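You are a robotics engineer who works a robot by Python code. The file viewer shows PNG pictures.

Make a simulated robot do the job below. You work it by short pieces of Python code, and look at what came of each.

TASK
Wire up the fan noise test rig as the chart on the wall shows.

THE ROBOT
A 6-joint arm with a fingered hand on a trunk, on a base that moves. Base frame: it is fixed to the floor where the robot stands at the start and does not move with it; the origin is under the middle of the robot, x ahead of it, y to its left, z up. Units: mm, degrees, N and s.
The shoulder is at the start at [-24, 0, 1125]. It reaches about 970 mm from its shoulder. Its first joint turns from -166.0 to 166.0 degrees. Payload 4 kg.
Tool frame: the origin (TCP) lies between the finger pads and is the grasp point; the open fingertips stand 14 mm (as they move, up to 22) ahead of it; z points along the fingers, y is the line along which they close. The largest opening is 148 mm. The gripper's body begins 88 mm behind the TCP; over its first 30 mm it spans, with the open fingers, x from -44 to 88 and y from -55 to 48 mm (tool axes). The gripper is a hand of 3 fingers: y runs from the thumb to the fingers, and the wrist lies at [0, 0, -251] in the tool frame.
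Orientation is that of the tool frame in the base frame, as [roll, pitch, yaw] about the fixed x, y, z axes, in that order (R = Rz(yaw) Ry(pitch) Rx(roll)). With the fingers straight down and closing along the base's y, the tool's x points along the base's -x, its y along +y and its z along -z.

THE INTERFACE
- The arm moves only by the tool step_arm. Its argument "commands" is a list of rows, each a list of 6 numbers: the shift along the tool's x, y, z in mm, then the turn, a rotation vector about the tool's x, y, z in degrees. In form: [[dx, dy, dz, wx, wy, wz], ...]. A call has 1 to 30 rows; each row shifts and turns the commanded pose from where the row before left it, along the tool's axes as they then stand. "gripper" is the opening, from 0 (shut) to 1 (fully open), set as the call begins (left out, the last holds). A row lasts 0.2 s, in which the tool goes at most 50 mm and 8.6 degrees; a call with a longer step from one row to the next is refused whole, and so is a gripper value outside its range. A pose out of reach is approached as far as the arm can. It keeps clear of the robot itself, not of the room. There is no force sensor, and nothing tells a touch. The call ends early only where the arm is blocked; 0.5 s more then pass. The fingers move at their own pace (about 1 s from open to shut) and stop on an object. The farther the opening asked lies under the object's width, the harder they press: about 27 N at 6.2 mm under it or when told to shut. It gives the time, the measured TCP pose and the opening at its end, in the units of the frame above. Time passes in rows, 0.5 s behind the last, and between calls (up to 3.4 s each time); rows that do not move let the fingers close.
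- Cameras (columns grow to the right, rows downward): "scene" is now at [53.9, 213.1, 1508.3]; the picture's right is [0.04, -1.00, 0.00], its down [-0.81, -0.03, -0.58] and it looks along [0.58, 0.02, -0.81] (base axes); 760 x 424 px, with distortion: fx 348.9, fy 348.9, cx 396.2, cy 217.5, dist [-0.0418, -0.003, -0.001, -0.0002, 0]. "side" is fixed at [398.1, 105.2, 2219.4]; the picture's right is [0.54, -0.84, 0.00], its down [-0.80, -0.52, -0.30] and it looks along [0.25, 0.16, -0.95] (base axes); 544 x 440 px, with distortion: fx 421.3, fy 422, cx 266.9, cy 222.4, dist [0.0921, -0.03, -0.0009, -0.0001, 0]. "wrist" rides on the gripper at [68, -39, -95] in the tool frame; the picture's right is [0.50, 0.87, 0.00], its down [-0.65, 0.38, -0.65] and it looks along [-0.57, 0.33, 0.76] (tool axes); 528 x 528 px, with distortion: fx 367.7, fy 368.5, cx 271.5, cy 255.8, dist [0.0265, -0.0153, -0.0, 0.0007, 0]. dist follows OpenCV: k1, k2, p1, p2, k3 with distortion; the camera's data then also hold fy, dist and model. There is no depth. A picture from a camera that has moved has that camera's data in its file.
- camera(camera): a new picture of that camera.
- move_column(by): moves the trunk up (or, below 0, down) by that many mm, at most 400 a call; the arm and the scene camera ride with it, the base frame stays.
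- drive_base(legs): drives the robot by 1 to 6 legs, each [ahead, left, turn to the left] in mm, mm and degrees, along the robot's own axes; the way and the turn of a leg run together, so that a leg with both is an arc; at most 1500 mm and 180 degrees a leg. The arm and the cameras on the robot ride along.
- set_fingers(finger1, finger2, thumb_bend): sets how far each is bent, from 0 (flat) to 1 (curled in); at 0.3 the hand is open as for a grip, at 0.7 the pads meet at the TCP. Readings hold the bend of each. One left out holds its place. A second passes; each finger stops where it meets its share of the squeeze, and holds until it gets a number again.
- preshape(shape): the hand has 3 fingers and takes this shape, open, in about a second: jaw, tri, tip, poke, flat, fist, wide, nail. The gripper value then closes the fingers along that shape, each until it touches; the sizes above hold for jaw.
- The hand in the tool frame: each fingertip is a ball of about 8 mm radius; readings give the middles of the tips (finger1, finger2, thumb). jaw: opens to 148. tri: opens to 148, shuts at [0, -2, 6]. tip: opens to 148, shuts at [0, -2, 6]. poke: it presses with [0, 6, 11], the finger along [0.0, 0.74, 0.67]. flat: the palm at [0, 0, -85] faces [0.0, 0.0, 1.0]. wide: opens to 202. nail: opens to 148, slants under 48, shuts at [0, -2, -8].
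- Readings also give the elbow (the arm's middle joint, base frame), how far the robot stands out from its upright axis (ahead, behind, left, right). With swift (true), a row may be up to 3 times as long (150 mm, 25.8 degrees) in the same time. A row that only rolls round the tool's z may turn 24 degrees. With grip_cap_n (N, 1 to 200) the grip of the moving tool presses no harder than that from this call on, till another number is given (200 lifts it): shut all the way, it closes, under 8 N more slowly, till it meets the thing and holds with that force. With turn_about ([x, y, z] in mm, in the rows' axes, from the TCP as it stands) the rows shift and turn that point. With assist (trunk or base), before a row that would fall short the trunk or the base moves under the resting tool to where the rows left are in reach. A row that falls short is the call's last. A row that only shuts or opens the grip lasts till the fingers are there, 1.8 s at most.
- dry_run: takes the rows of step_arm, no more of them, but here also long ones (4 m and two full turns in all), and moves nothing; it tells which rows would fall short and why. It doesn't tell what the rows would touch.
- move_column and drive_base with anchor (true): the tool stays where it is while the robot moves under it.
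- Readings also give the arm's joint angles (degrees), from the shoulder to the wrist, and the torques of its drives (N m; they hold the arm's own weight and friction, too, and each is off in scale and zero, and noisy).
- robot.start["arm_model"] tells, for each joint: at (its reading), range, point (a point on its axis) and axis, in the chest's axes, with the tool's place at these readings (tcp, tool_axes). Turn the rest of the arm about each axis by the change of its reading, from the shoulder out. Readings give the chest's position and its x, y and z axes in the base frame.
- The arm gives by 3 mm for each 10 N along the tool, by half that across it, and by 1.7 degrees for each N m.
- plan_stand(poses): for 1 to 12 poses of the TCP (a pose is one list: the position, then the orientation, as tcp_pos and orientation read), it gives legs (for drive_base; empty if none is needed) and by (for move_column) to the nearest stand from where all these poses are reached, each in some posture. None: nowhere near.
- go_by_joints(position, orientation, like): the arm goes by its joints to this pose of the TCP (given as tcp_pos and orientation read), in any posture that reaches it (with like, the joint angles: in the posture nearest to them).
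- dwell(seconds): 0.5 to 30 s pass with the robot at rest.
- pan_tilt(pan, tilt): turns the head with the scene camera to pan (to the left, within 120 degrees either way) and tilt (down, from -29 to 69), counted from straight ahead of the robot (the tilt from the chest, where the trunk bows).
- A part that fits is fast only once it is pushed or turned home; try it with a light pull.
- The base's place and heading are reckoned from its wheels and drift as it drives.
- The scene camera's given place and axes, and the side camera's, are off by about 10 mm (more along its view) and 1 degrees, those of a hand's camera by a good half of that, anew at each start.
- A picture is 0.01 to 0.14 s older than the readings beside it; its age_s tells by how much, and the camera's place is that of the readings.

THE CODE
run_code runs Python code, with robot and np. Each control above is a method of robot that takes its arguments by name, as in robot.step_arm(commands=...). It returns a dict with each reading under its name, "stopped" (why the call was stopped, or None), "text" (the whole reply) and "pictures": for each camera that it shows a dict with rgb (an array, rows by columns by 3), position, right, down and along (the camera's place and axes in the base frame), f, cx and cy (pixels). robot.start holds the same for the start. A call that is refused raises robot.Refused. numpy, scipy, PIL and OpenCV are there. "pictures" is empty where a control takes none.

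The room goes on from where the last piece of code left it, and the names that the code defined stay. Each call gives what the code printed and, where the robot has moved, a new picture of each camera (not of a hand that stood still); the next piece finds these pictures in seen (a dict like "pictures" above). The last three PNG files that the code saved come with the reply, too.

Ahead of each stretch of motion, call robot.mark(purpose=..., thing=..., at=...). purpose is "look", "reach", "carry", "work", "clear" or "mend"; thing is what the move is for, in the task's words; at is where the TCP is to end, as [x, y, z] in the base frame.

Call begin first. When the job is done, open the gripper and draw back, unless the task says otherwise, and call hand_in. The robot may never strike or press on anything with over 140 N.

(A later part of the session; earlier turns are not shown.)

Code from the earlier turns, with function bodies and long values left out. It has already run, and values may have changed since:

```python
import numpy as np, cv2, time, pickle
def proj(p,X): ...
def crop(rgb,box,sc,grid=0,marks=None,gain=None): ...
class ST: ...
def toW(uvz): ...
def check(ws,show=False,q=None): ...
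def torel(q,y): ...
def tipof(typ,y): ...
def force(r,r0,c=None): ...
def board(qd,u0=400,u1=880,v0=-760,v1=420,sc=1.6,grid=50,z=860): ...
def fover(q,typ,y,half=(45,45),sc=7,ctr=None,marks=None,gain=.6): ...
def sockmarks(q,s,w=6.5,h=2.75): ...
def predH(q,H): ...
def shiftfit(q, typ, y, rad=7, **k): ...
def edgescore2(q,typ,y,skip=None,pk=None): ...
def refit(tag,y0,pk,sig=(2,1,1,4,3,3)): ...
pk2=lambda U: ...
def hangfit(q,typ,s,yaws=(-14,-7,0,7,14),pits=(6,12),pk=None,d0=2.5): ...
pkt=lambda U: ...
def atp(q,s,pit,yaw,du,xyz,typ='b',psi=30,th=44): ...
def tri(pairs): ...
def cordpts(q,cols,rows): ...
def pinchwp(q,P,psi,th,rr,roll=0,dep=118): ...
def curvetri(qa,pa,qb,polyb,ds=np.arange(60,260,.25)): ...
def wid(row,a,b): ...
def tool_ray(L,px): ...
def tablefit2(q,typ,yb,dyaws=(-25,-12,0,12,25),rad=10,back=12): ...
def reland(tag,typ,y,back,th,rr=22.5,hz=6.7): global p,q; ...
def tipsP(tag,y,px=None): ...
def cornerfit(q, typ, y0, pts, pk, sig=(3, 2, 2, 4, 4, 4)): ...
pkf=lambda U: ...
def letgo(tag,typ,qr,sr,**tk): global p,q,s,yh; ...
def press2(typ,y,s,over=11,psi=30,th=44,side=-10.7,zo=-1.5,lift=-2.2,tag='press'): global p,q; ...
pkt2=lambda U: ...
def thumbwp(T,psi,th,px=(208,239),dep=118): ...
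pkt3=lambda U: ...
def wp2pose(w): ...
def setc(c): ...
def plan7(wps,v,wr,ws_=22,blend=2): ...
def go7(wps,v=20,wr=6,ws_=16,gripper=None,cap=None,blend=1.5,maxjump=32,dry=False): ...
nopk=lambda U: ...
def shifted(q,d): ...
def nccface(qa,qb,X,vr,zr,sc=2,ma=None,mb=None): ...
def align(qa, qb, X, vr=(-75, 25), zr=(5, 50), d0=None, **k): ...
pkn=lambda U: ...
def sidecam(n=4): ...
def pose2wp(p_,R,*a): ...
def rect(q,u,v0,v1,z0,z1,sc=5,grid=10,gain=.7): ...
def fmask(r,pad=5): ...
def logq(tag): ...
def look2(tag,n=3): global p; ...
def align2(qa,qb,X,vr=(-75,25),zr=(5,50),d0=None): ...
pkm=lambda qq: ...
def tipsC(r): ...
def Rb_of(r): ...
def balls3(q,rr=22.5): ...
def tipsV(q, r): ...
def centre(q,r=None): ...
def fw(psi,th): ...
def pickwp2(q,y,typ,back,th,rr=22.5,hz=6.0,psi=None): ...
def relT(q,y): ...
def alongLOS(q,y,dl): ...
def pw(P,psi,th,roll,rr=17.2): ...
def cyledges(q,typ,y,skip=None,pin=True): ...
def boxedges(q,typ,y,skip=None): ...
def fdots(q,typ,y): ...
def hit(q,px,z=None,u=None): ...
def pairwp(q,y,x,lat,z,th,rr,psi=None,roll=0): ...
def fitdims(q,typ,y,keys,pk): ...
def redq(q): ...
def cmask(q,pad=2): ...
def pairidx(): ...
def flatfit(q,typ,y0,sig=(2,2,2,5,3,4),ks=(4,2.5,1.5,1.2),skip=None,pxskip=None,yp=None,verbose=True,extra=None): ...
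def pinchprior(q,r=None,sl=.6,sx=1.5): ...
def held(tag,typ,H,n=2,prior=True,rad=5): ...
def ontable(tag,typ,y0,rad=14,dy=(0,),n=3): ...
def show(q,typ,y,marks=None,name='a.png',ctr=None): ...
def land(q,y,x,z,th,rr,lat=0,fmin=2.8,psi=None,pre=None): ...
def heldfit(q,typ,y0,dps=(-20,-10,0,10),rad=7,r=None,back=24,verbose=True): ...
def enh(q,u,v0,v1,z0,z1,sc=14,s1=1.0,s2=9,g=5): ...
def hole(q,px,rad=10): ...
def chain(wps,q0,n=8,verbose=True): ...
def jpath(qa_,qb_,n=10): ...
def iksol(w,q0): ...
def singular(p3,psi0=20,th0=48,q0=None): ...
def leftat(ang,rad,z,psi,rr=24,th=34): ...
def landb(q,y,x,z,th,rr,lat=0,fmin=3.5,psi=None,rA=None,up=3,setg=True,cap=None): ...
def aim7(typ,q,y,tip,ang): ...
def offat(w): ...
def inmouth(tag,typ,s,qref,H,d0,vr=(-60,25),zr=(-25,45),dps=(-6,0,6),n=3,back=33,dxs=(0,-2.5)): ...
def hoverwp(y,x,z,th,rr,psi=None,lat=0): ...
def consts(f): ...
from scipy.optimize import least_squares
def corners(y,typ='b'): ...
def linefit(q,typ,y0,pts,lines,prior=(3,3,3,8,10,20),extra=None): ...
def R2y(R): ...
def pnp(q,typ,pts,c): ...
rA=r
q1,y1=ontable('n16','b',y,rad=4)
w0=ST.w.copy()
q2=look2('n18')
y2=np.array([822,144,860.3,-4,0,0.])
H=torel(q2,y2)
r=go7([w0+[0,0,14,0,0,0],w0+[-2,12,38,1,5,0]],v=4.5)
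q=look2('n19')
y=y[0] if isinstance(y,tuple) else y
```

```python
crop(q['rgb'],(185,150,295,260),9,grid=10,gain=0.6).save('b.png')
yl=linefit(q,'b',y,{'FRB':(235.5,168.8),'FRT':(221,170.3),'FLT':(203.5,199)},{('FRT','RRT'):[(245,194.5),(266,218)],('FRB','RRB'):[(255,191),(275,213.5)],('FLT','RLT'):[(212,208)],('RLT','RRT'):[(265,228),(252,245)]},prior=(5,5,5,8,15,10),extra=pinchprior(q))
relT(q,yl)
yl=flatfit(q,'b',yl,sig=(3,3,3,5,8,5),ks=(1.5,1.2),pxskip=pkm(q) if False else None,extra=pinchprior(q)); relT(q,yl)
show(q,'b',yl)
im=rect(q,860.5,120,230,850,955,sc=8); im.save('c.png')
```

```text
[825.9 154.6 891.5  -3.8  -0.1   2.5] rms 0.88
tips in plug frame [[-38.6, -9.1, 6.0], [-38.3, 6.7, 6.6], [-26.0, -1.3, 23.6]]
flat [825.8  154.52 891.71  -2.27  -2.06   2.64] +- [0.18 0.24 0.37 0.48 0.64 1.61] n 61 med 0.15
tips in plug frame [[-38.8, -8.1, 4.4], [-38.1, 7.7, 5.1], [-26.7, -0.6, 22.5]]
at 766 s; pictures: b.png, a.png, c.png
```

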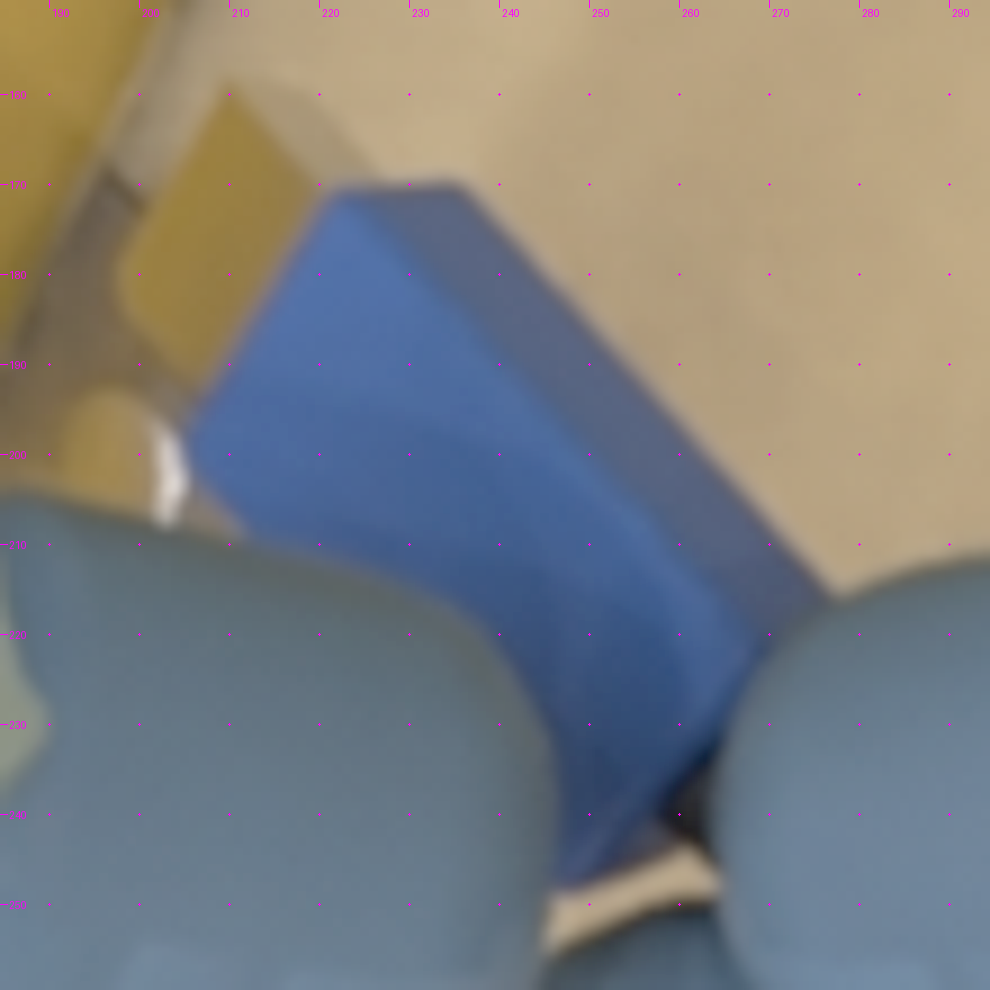

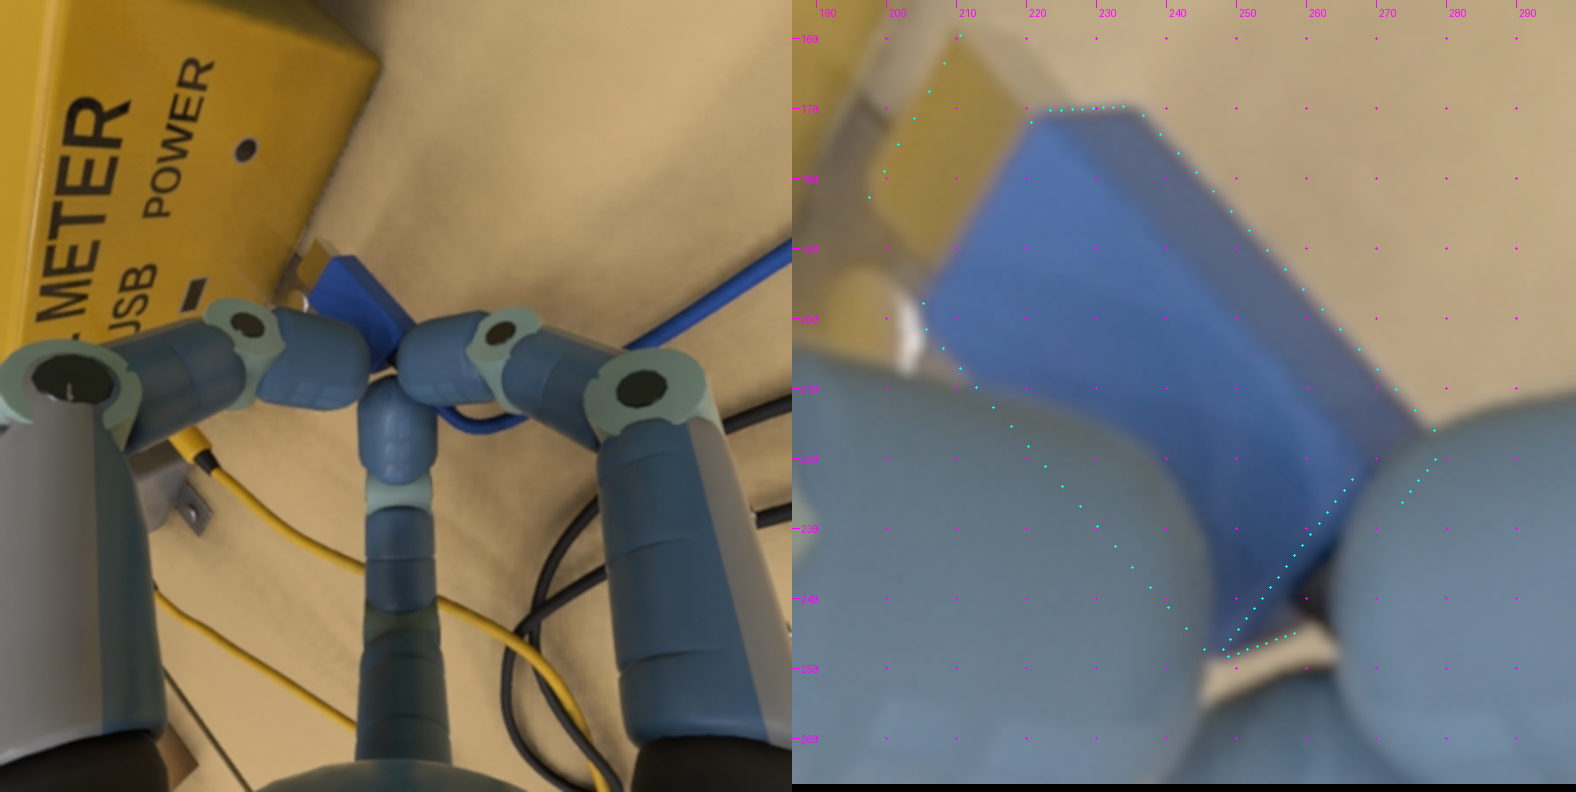

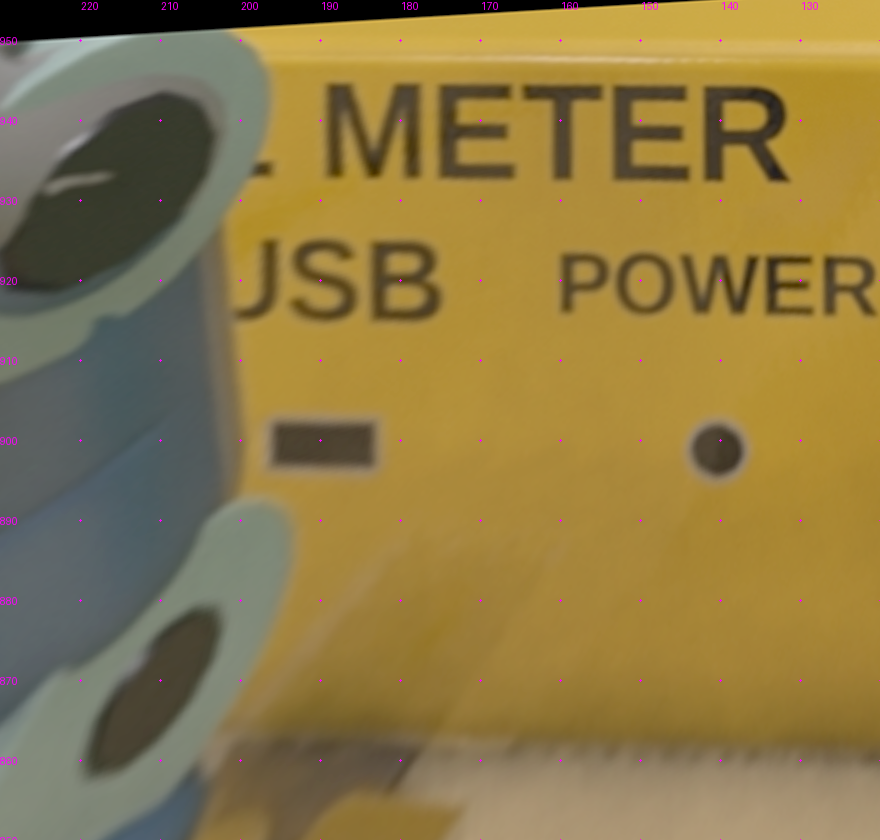

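```python
print(np.round(q['position'],1))
def P2(q,X): return proj(q,np.array(X,float)[None])[0]
pu=P2(q,(860.5,189.6,899.5)); pp=P2(q,(860.5,140.4,898.8)); pb=P2(q,(860.5,160,862.2)); pt=P2(q,(860.5,160,947.6))
for u in (861.5,862.5,863.5):
    a,b,c_,d=[hit(q,p,u=u) for p in (pu,pp,pb,pt)]; print(u,np.round(a,1),round(a[1]-b[1],1),round(c_[2],1),round(d[2]-c_[2],1))
sP=hit(q,pu,u=862.3); qP=q
yc=alongLOS(q,yl,-2.0); relT(q,yc); print(np.round(yc,1))
H=torel(q,yl)
w=aim7('b',q,yc,sP+[-9,0,0],(-.6,0,0)); print(np.round(w,1))
P=plan7([w],8,4); c=check(P); print(c[:2],np.round(c[2][-1]))
```

```text
[ 757.8   78.6 1006.6]
861.5 [861.5 190.7 898.5] 49.7 860.8 86.2
862.5 [862.5 191.8 897.4] 50.2 859.4 87.1
863.5 [863.5 192.8 896.4] 50.6 858.0 87.9
tips in plug frame [[-38.1, -7.1, 2.9], [-37.4, 8.7, 3.5], [-26.0, 0.4, 20.9]]
[825.  153.5 893.3  -2.3  -2.1   2.6]
[801.8 191.7 911.7   0.9  41.   -2.7]
(np.float64(4.767049387251735e-13), np.float64(1.7866153218820955)) [ -42.   34.    0.   68.  -50.   45. -115.]
at 766 s; pictures: none, as the robot has not moved
```

```python
r=go7([w],v=8,wr=4); rB=r; print(r['fingertips'])
out=inmouth('n20','b',sP,qP,H,None,vr=(-70,-12),zr=(-25,45))
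print(type(out), [type(o) for o in out] if isinstance(out,tuple) else '')
```

```text
t 767.7 7 rows; at [801.84 191.74 911.66   0.85  40.99  -2.69] -120.00000000000003 err [-1.    1.07  0.35  0.07  0.21 -0.01] q [-42.4, 34.0, 0.0, 68.5, -50.8, 45.2, -114.3]
[[6.6, 4.5, -2.4], [-9.1, 2.8, -2.7], [0.3, -16.8, -8.2]]
track [-2.06 -0.66] ncc 0.93 area 3327
align [-0.16  1.99  0.79] ncc 0.947
plug [-1.01 -1.14 -1.91] tip-socket [-7.72  0.14 -1.14] score 34.6 [[-38.9, -7.8, 3.4], [-38.4, 7.9, 4.6], [-27.3, -0.9, 22.0]] [  6.6   4.5  -2.4  -9.1   2.8  -2.7   0.3 -16.8  -8.2]
<class 'tuple'> [<class 'dict'>, <class 'numpy.ndarray'>, <class 'numpy.ndarray'>]
at 768 s; pictures: scene, wrist, side
```

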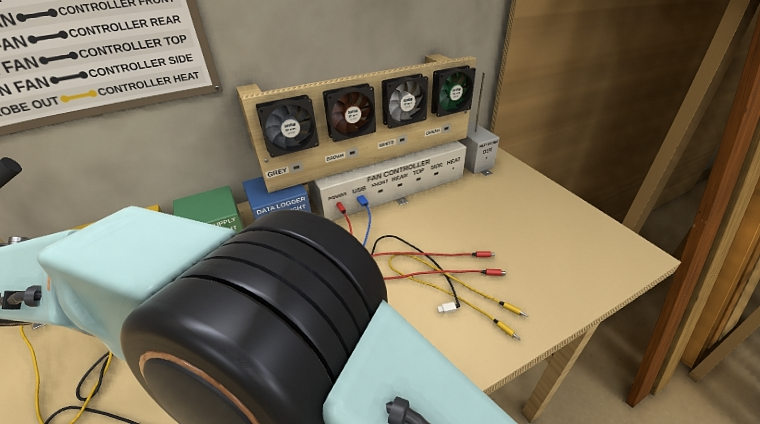

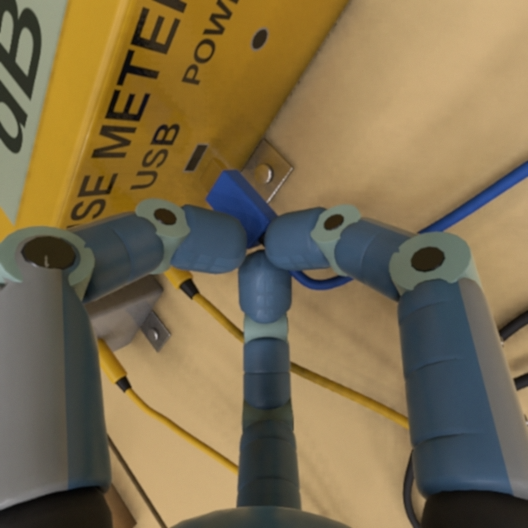

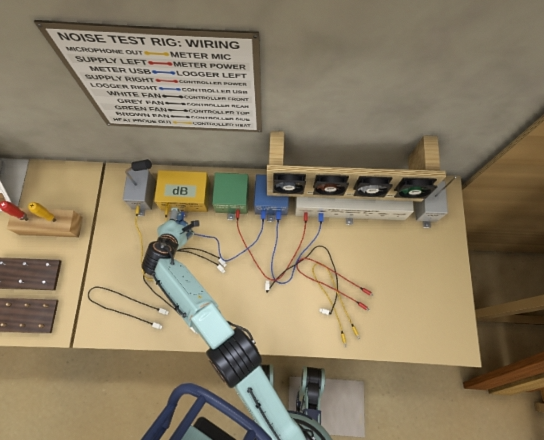

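```python
q,ya,yb_=out
print(np.round(ya,2),np.round(yb_,2))
y=ya if len(ya)==6 else yb_; d=yb_ if len(ya)==6 else ya
y=flatfit(q,'b',y,sig=(3,3,3,5,8,5),ks=(1.5,1.2),extra=pinchprior(q))
yc=alongLOS(q,y,-2.0); print(np.round(tipof('b',yc)-sP,2), np.round(yc[3:],1))
fover(q,'b',y,half=(55,55),sc=9,ctr=np.array([225,190]),marks=sockmarks(q,sP)).save('a.png')
rect(q,862.3,130,230,855,950,sc=8).save('b.png')
```

```text
[846.68 191.83 896.64  -1.01  -1.14  -1.91] [-0.16  1.99  0.79]
flat [846.92 192.06 896.37  -0.74  -0.94  -3.63] +- [0.22 0.24 0.4  0.46 0.64 1.48] n 63 med 0.15
[-8.27 -0.56  0.18] [-0.7 -0.9 -3.6]
at 768 s; pictures: a.png, b.png
```

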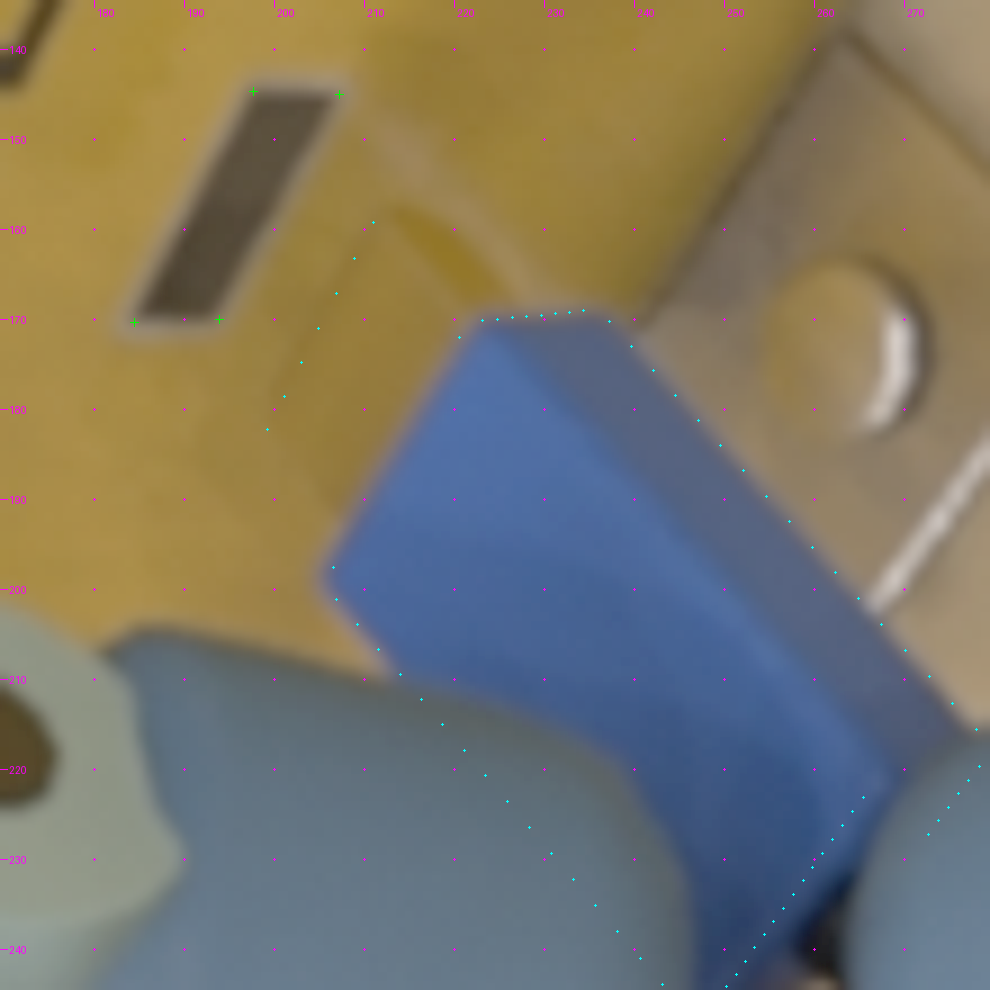

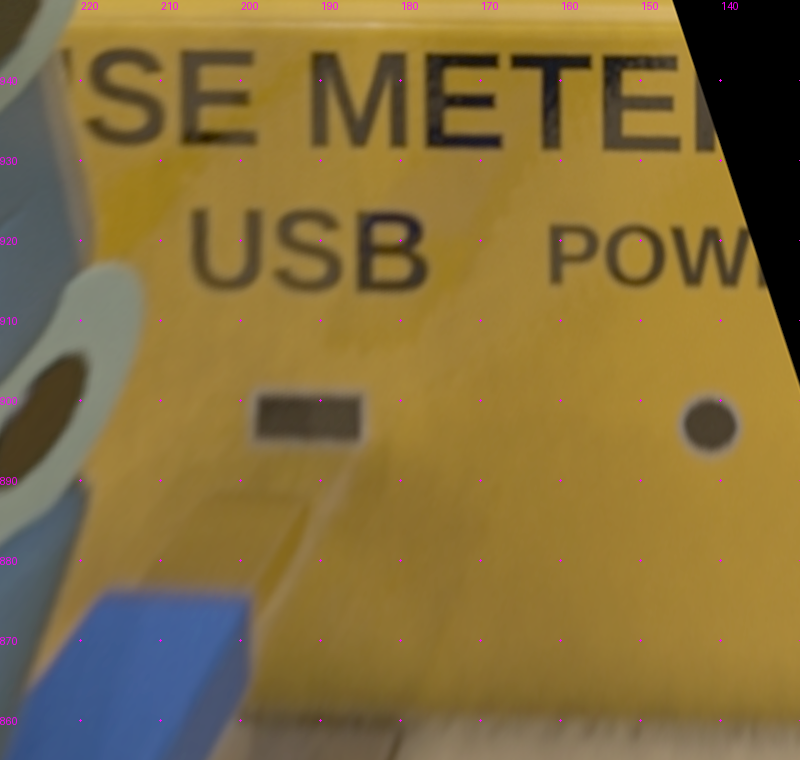

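```python
H=torel(q,y)
robot.mark(purpose="work", thing="blue cable's plug into METER USB", at=list(np.round(toW(ST.w[:3]+[18,0,0]),0)))
r=go7([ST.w+[6,0.5,0,0,0,0],ST.w+[12,0.5,0.2,0,0,0]],v=2.5); print(r['fingertips'],force(r,rB)[0])
q,y,d=inmouth('n21','b',sP,qP,H,d,vr=(-70,-12),zr=(-25,45))
fover(q,'b',y,half=(55,55),sc=9,ctr=np.array([225,190]),marks=sockmarks(q,sP)).save('a.png')
```

```text
t 769.2 6 rows; at [813.84 192.24 911.86   0.85  40.99  -2.69] -120.00000000000003 err [-3.27  0.48  2.15  0.07  0.21 -0.01] q [-41.8, 35.6, 0.0, 65.3, -49.3, 45.8, -116.5]
[[6.6, 4.5, -2.4], [-7.5, 3.8, -2.1], [0.3, -16.8, -8.2]] [ 3.09 -0.35  0.62]
align [ 0.67  0.17 -0.3 ] ncc 0.940
plug [-2.37 -2.27 -0.38] tip-socket [ 1.2   0.   -0.38] score 32.2 [[-37.6, -7.3, 2.7], [-37.6, 6.8, 2.4], [-26.5, 0.4, 21.3]] [  6.6   4.5  -2.4  -7.5   3.8  -2.1   0.3 -16.8  -8.2]
at 769 s; pictures: scene, wrist, side, a.png
```

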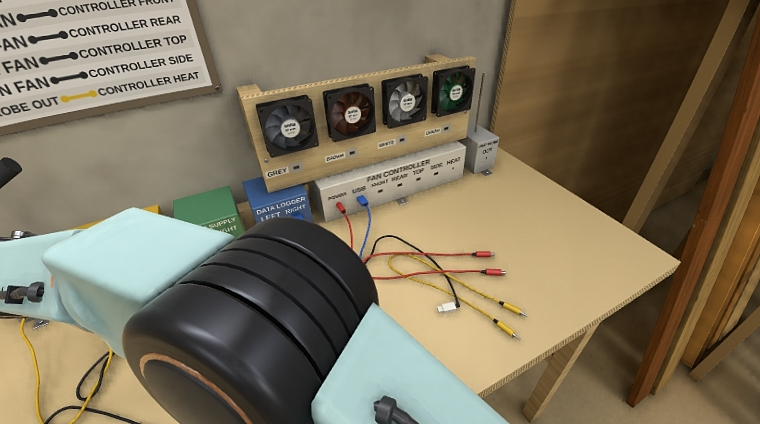

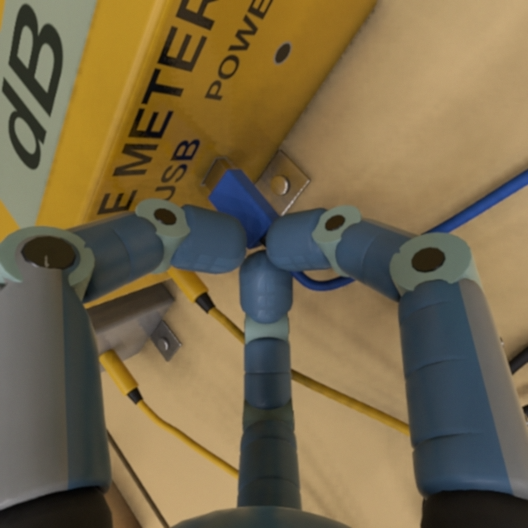

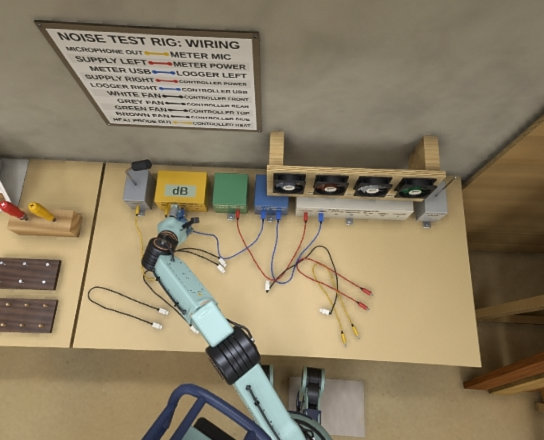

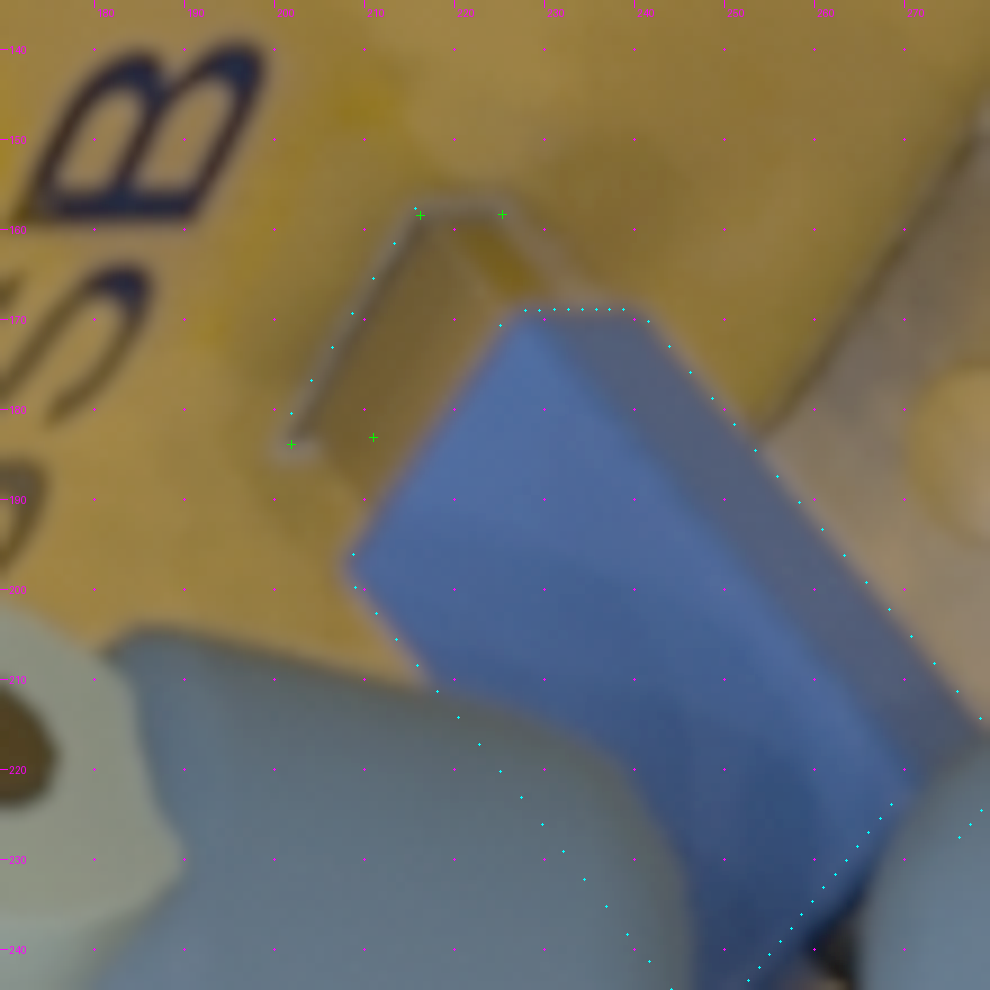

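```python
H=torel(q,y)
r=go7([ST.w+[4,-0.2,0.4,0,0,0]],v=1.6); print(r['fingertips'],force(r,rB)[0])
q,y,d=inmouth('n22','b',sP,qP,H,d,vr=(-70,-12),zr=(-25,45))
fover(q,'b',y,half=(55,55),sc=9,ctr=np.array([235,190]),marks=sockmarks(q,sP)).save('a.png')
```

```text
t 770.3 4 rows; at [817.84 192.04 912.26   0.85  40.99  -2.69] -120.00000000000003 err [-2.48  0.28  0.87  0.07  0.01 -0.01] q [-41.5, 36.0, 0.0, 64.5, -48.7, 45.9, -117.4]
[[7.2, 6.0, -2.3], [-8.0, 4.9, -1.4], [0.3, -16.8, -8.2]] [ 7.   -0.44  0.97]
align [-0.24  0.73  0.89] ncc 0.939
plug [-1.09 -1.16  0.37] tip-socket [ 3.25  0.47 -0.93] score 34.2 [[-37.3, -8.3, 3.3], [-36.4, 6.9, 2.5], [-24.6, 0.1, 22.6]] [  7.2   6.   -2.3  -8.    4.9  -1.4   0.3 -16.8  -8.2]
at 770 s; pictures: scene, wrist, side, a.png
```

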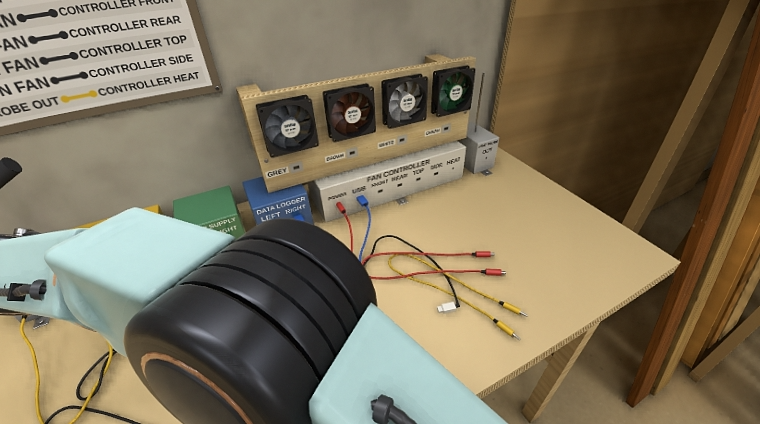

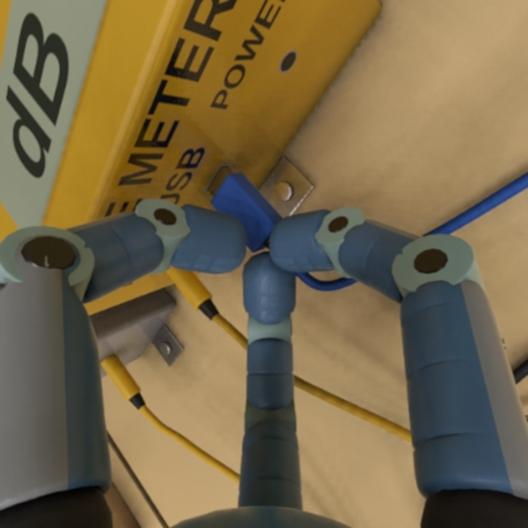

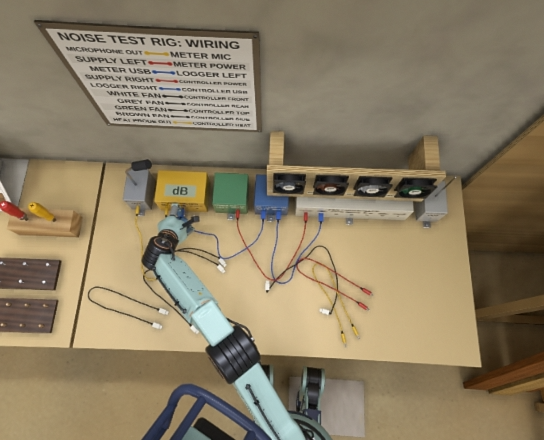

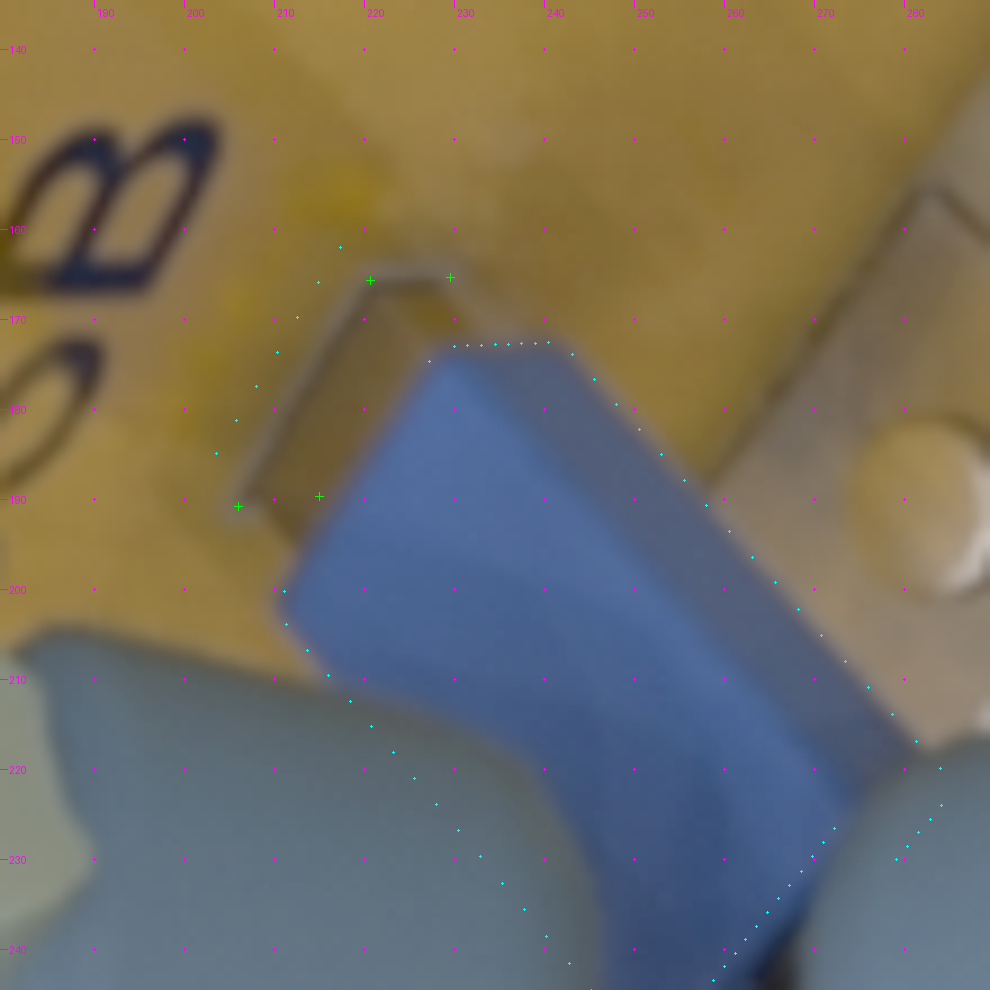

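```python
H=torel(q,y)
r=go7([ST.w+[7,-0.2,2.4,0,0,0]],v=2.0); print(r['fingertips'],force(r,rB)[0])
q,y,d=inmouth('n23','b',sP,qP,H,d,vr=(-70,-12),zr=(-25,45))
fover(q,'b',y,half=(55,55),sc=9,ctr=np.array([235,190]),marks=sockmarks(q,sP)).save('a.png')
```

```text
t 771.7 5 rows; at [824.84 191.84 914.66   0.85  40.99  -2.69] -120.00000000000003 err [-3.43  0.25  0.68  0.07 -0.09  0.09] q [-41.2, 37.0, 0.0, 62.2, -47.4, 46.6, -119.2]
[[7.2, 7.2, -2.5], [-7.7, 7.3, -0.9], [0.3, -16.8, -8.2]] [11.97  0.33  0.88]
align [ 0.13  0.78 -0.05] ncc 0.927
plug [-3.01  1.55 -2.75] tip-socket [ 6.83 -1.72  3.37] score 37.3 [[-35.3, -7.5, 3.1], [-35.4, 7.5, 1.9], [-20.9, 0.4, 22.9]] [  7.2   7.2  -2.5  -7.7   7.3  -0.9   0.3 -16.8  -8.2]
at 772 s; pictures: scene, wrist, side, a.png
```

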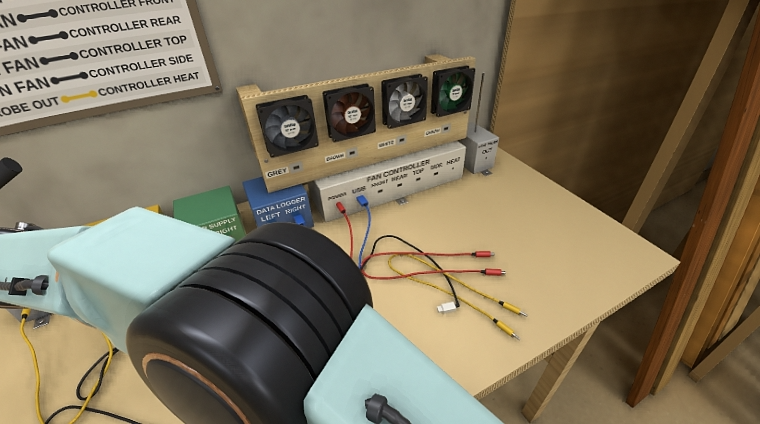

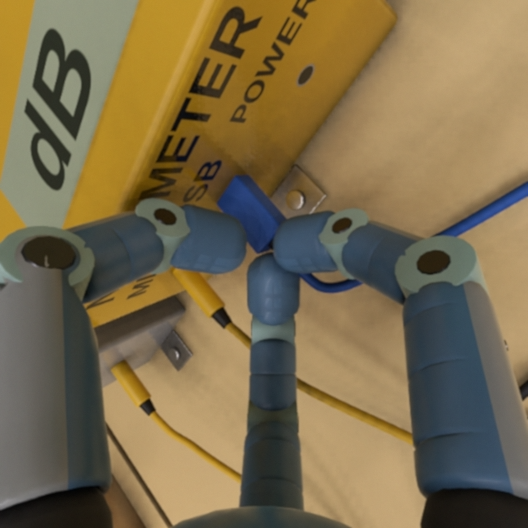

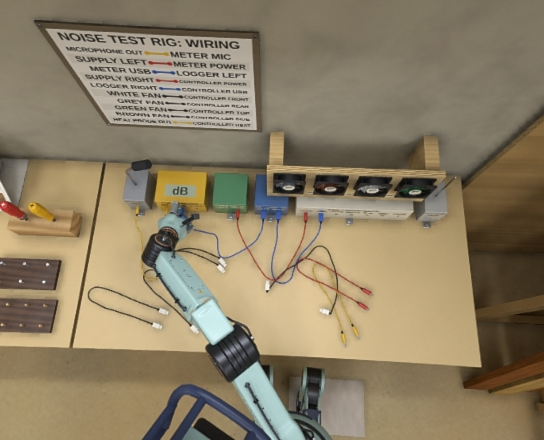

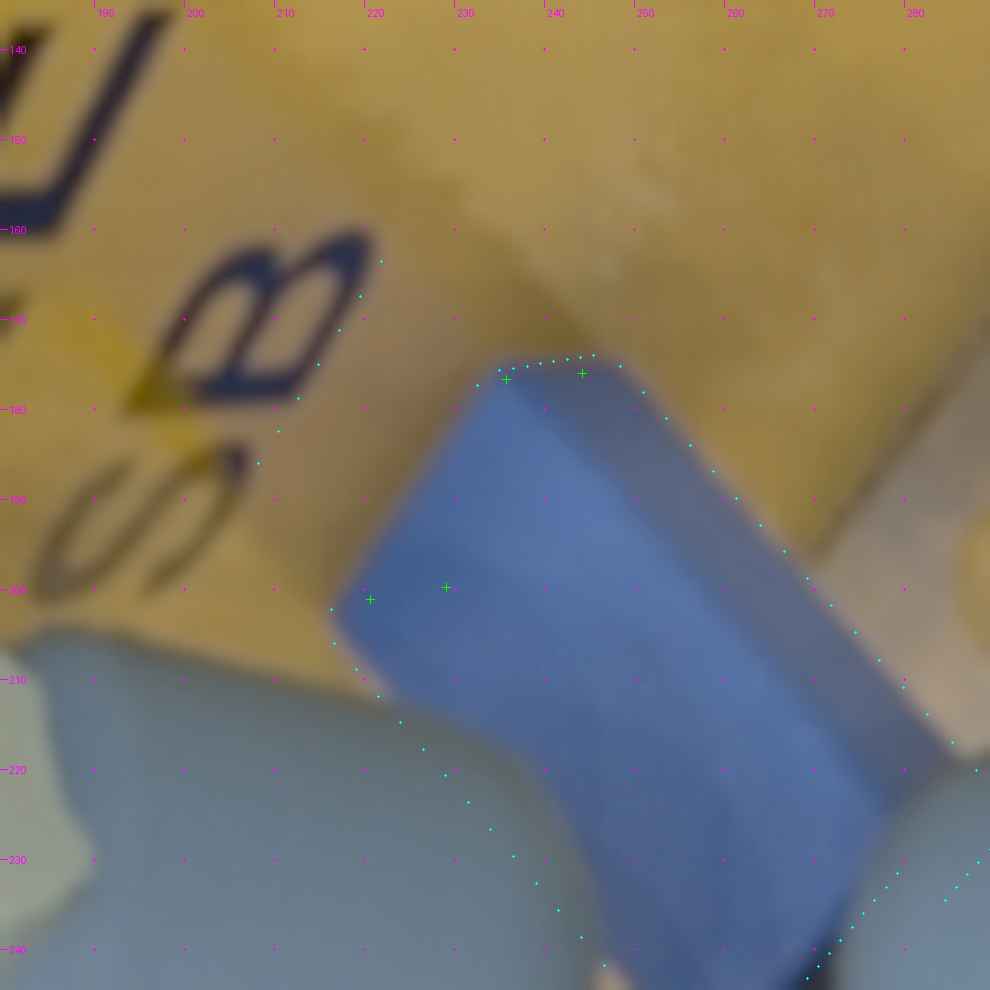

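```python
def depthof(q,typ,y,s):
    f=lambda dl:(alongLOS(q,y,dl[0])[:3]-s)[1:]
    dl=least_squares(f,[0.]).x[0]; yy=alongLOS(q,y,dl); e=yy[:3]-s
    print('gap to face %.2f  (dv %.2f dz %.2f; LOS shift %.1f)'%(-e[0],e[1],e[2],dl)); return yy
yy=depthof(q,'b',y,sP)
y2=flatfit(q,'b',np.r_[sP,-.6,0,0],sig=(3,.3,.3,2,2,2),ks=(2,1.5,1.2)); print(np.round(y2[:3]-sP,2))
```

```text
gap to face -0.24  (dv 0.45 dz 0.27; LOS shift 3.6)
flat [862.91 191.81 897.39  -2.21  -0.75  -1.62] +- [0.14 0.17 0.27 0.59 0.82 1.51] n 55 med 0.11
[ 0.61  0.27 -0.23]
at 772 s; pictures: none, as the robot has not moved
```

```python
qd=sidecam(6); board(qd,410,880,-560,-60,3.6,50).save('a.png')
def scenecam(n=5):
    ims=[]
    for i in range(n):
        p_=robot.camera(camera='scene')['pictures']['scene']; ims.append(p_['rgb'].astype(np.float32))
    p_=dict(p_); p_['rgb']=np.clip(np.mean(ims,0),0,255).astype(np.uint8); return p_
ps=scenecam(); crop(ps['rgb'],(300,200,560,350),7).save('b.png')
```

```text
at 772 s; pictures: a.png, b.png
```

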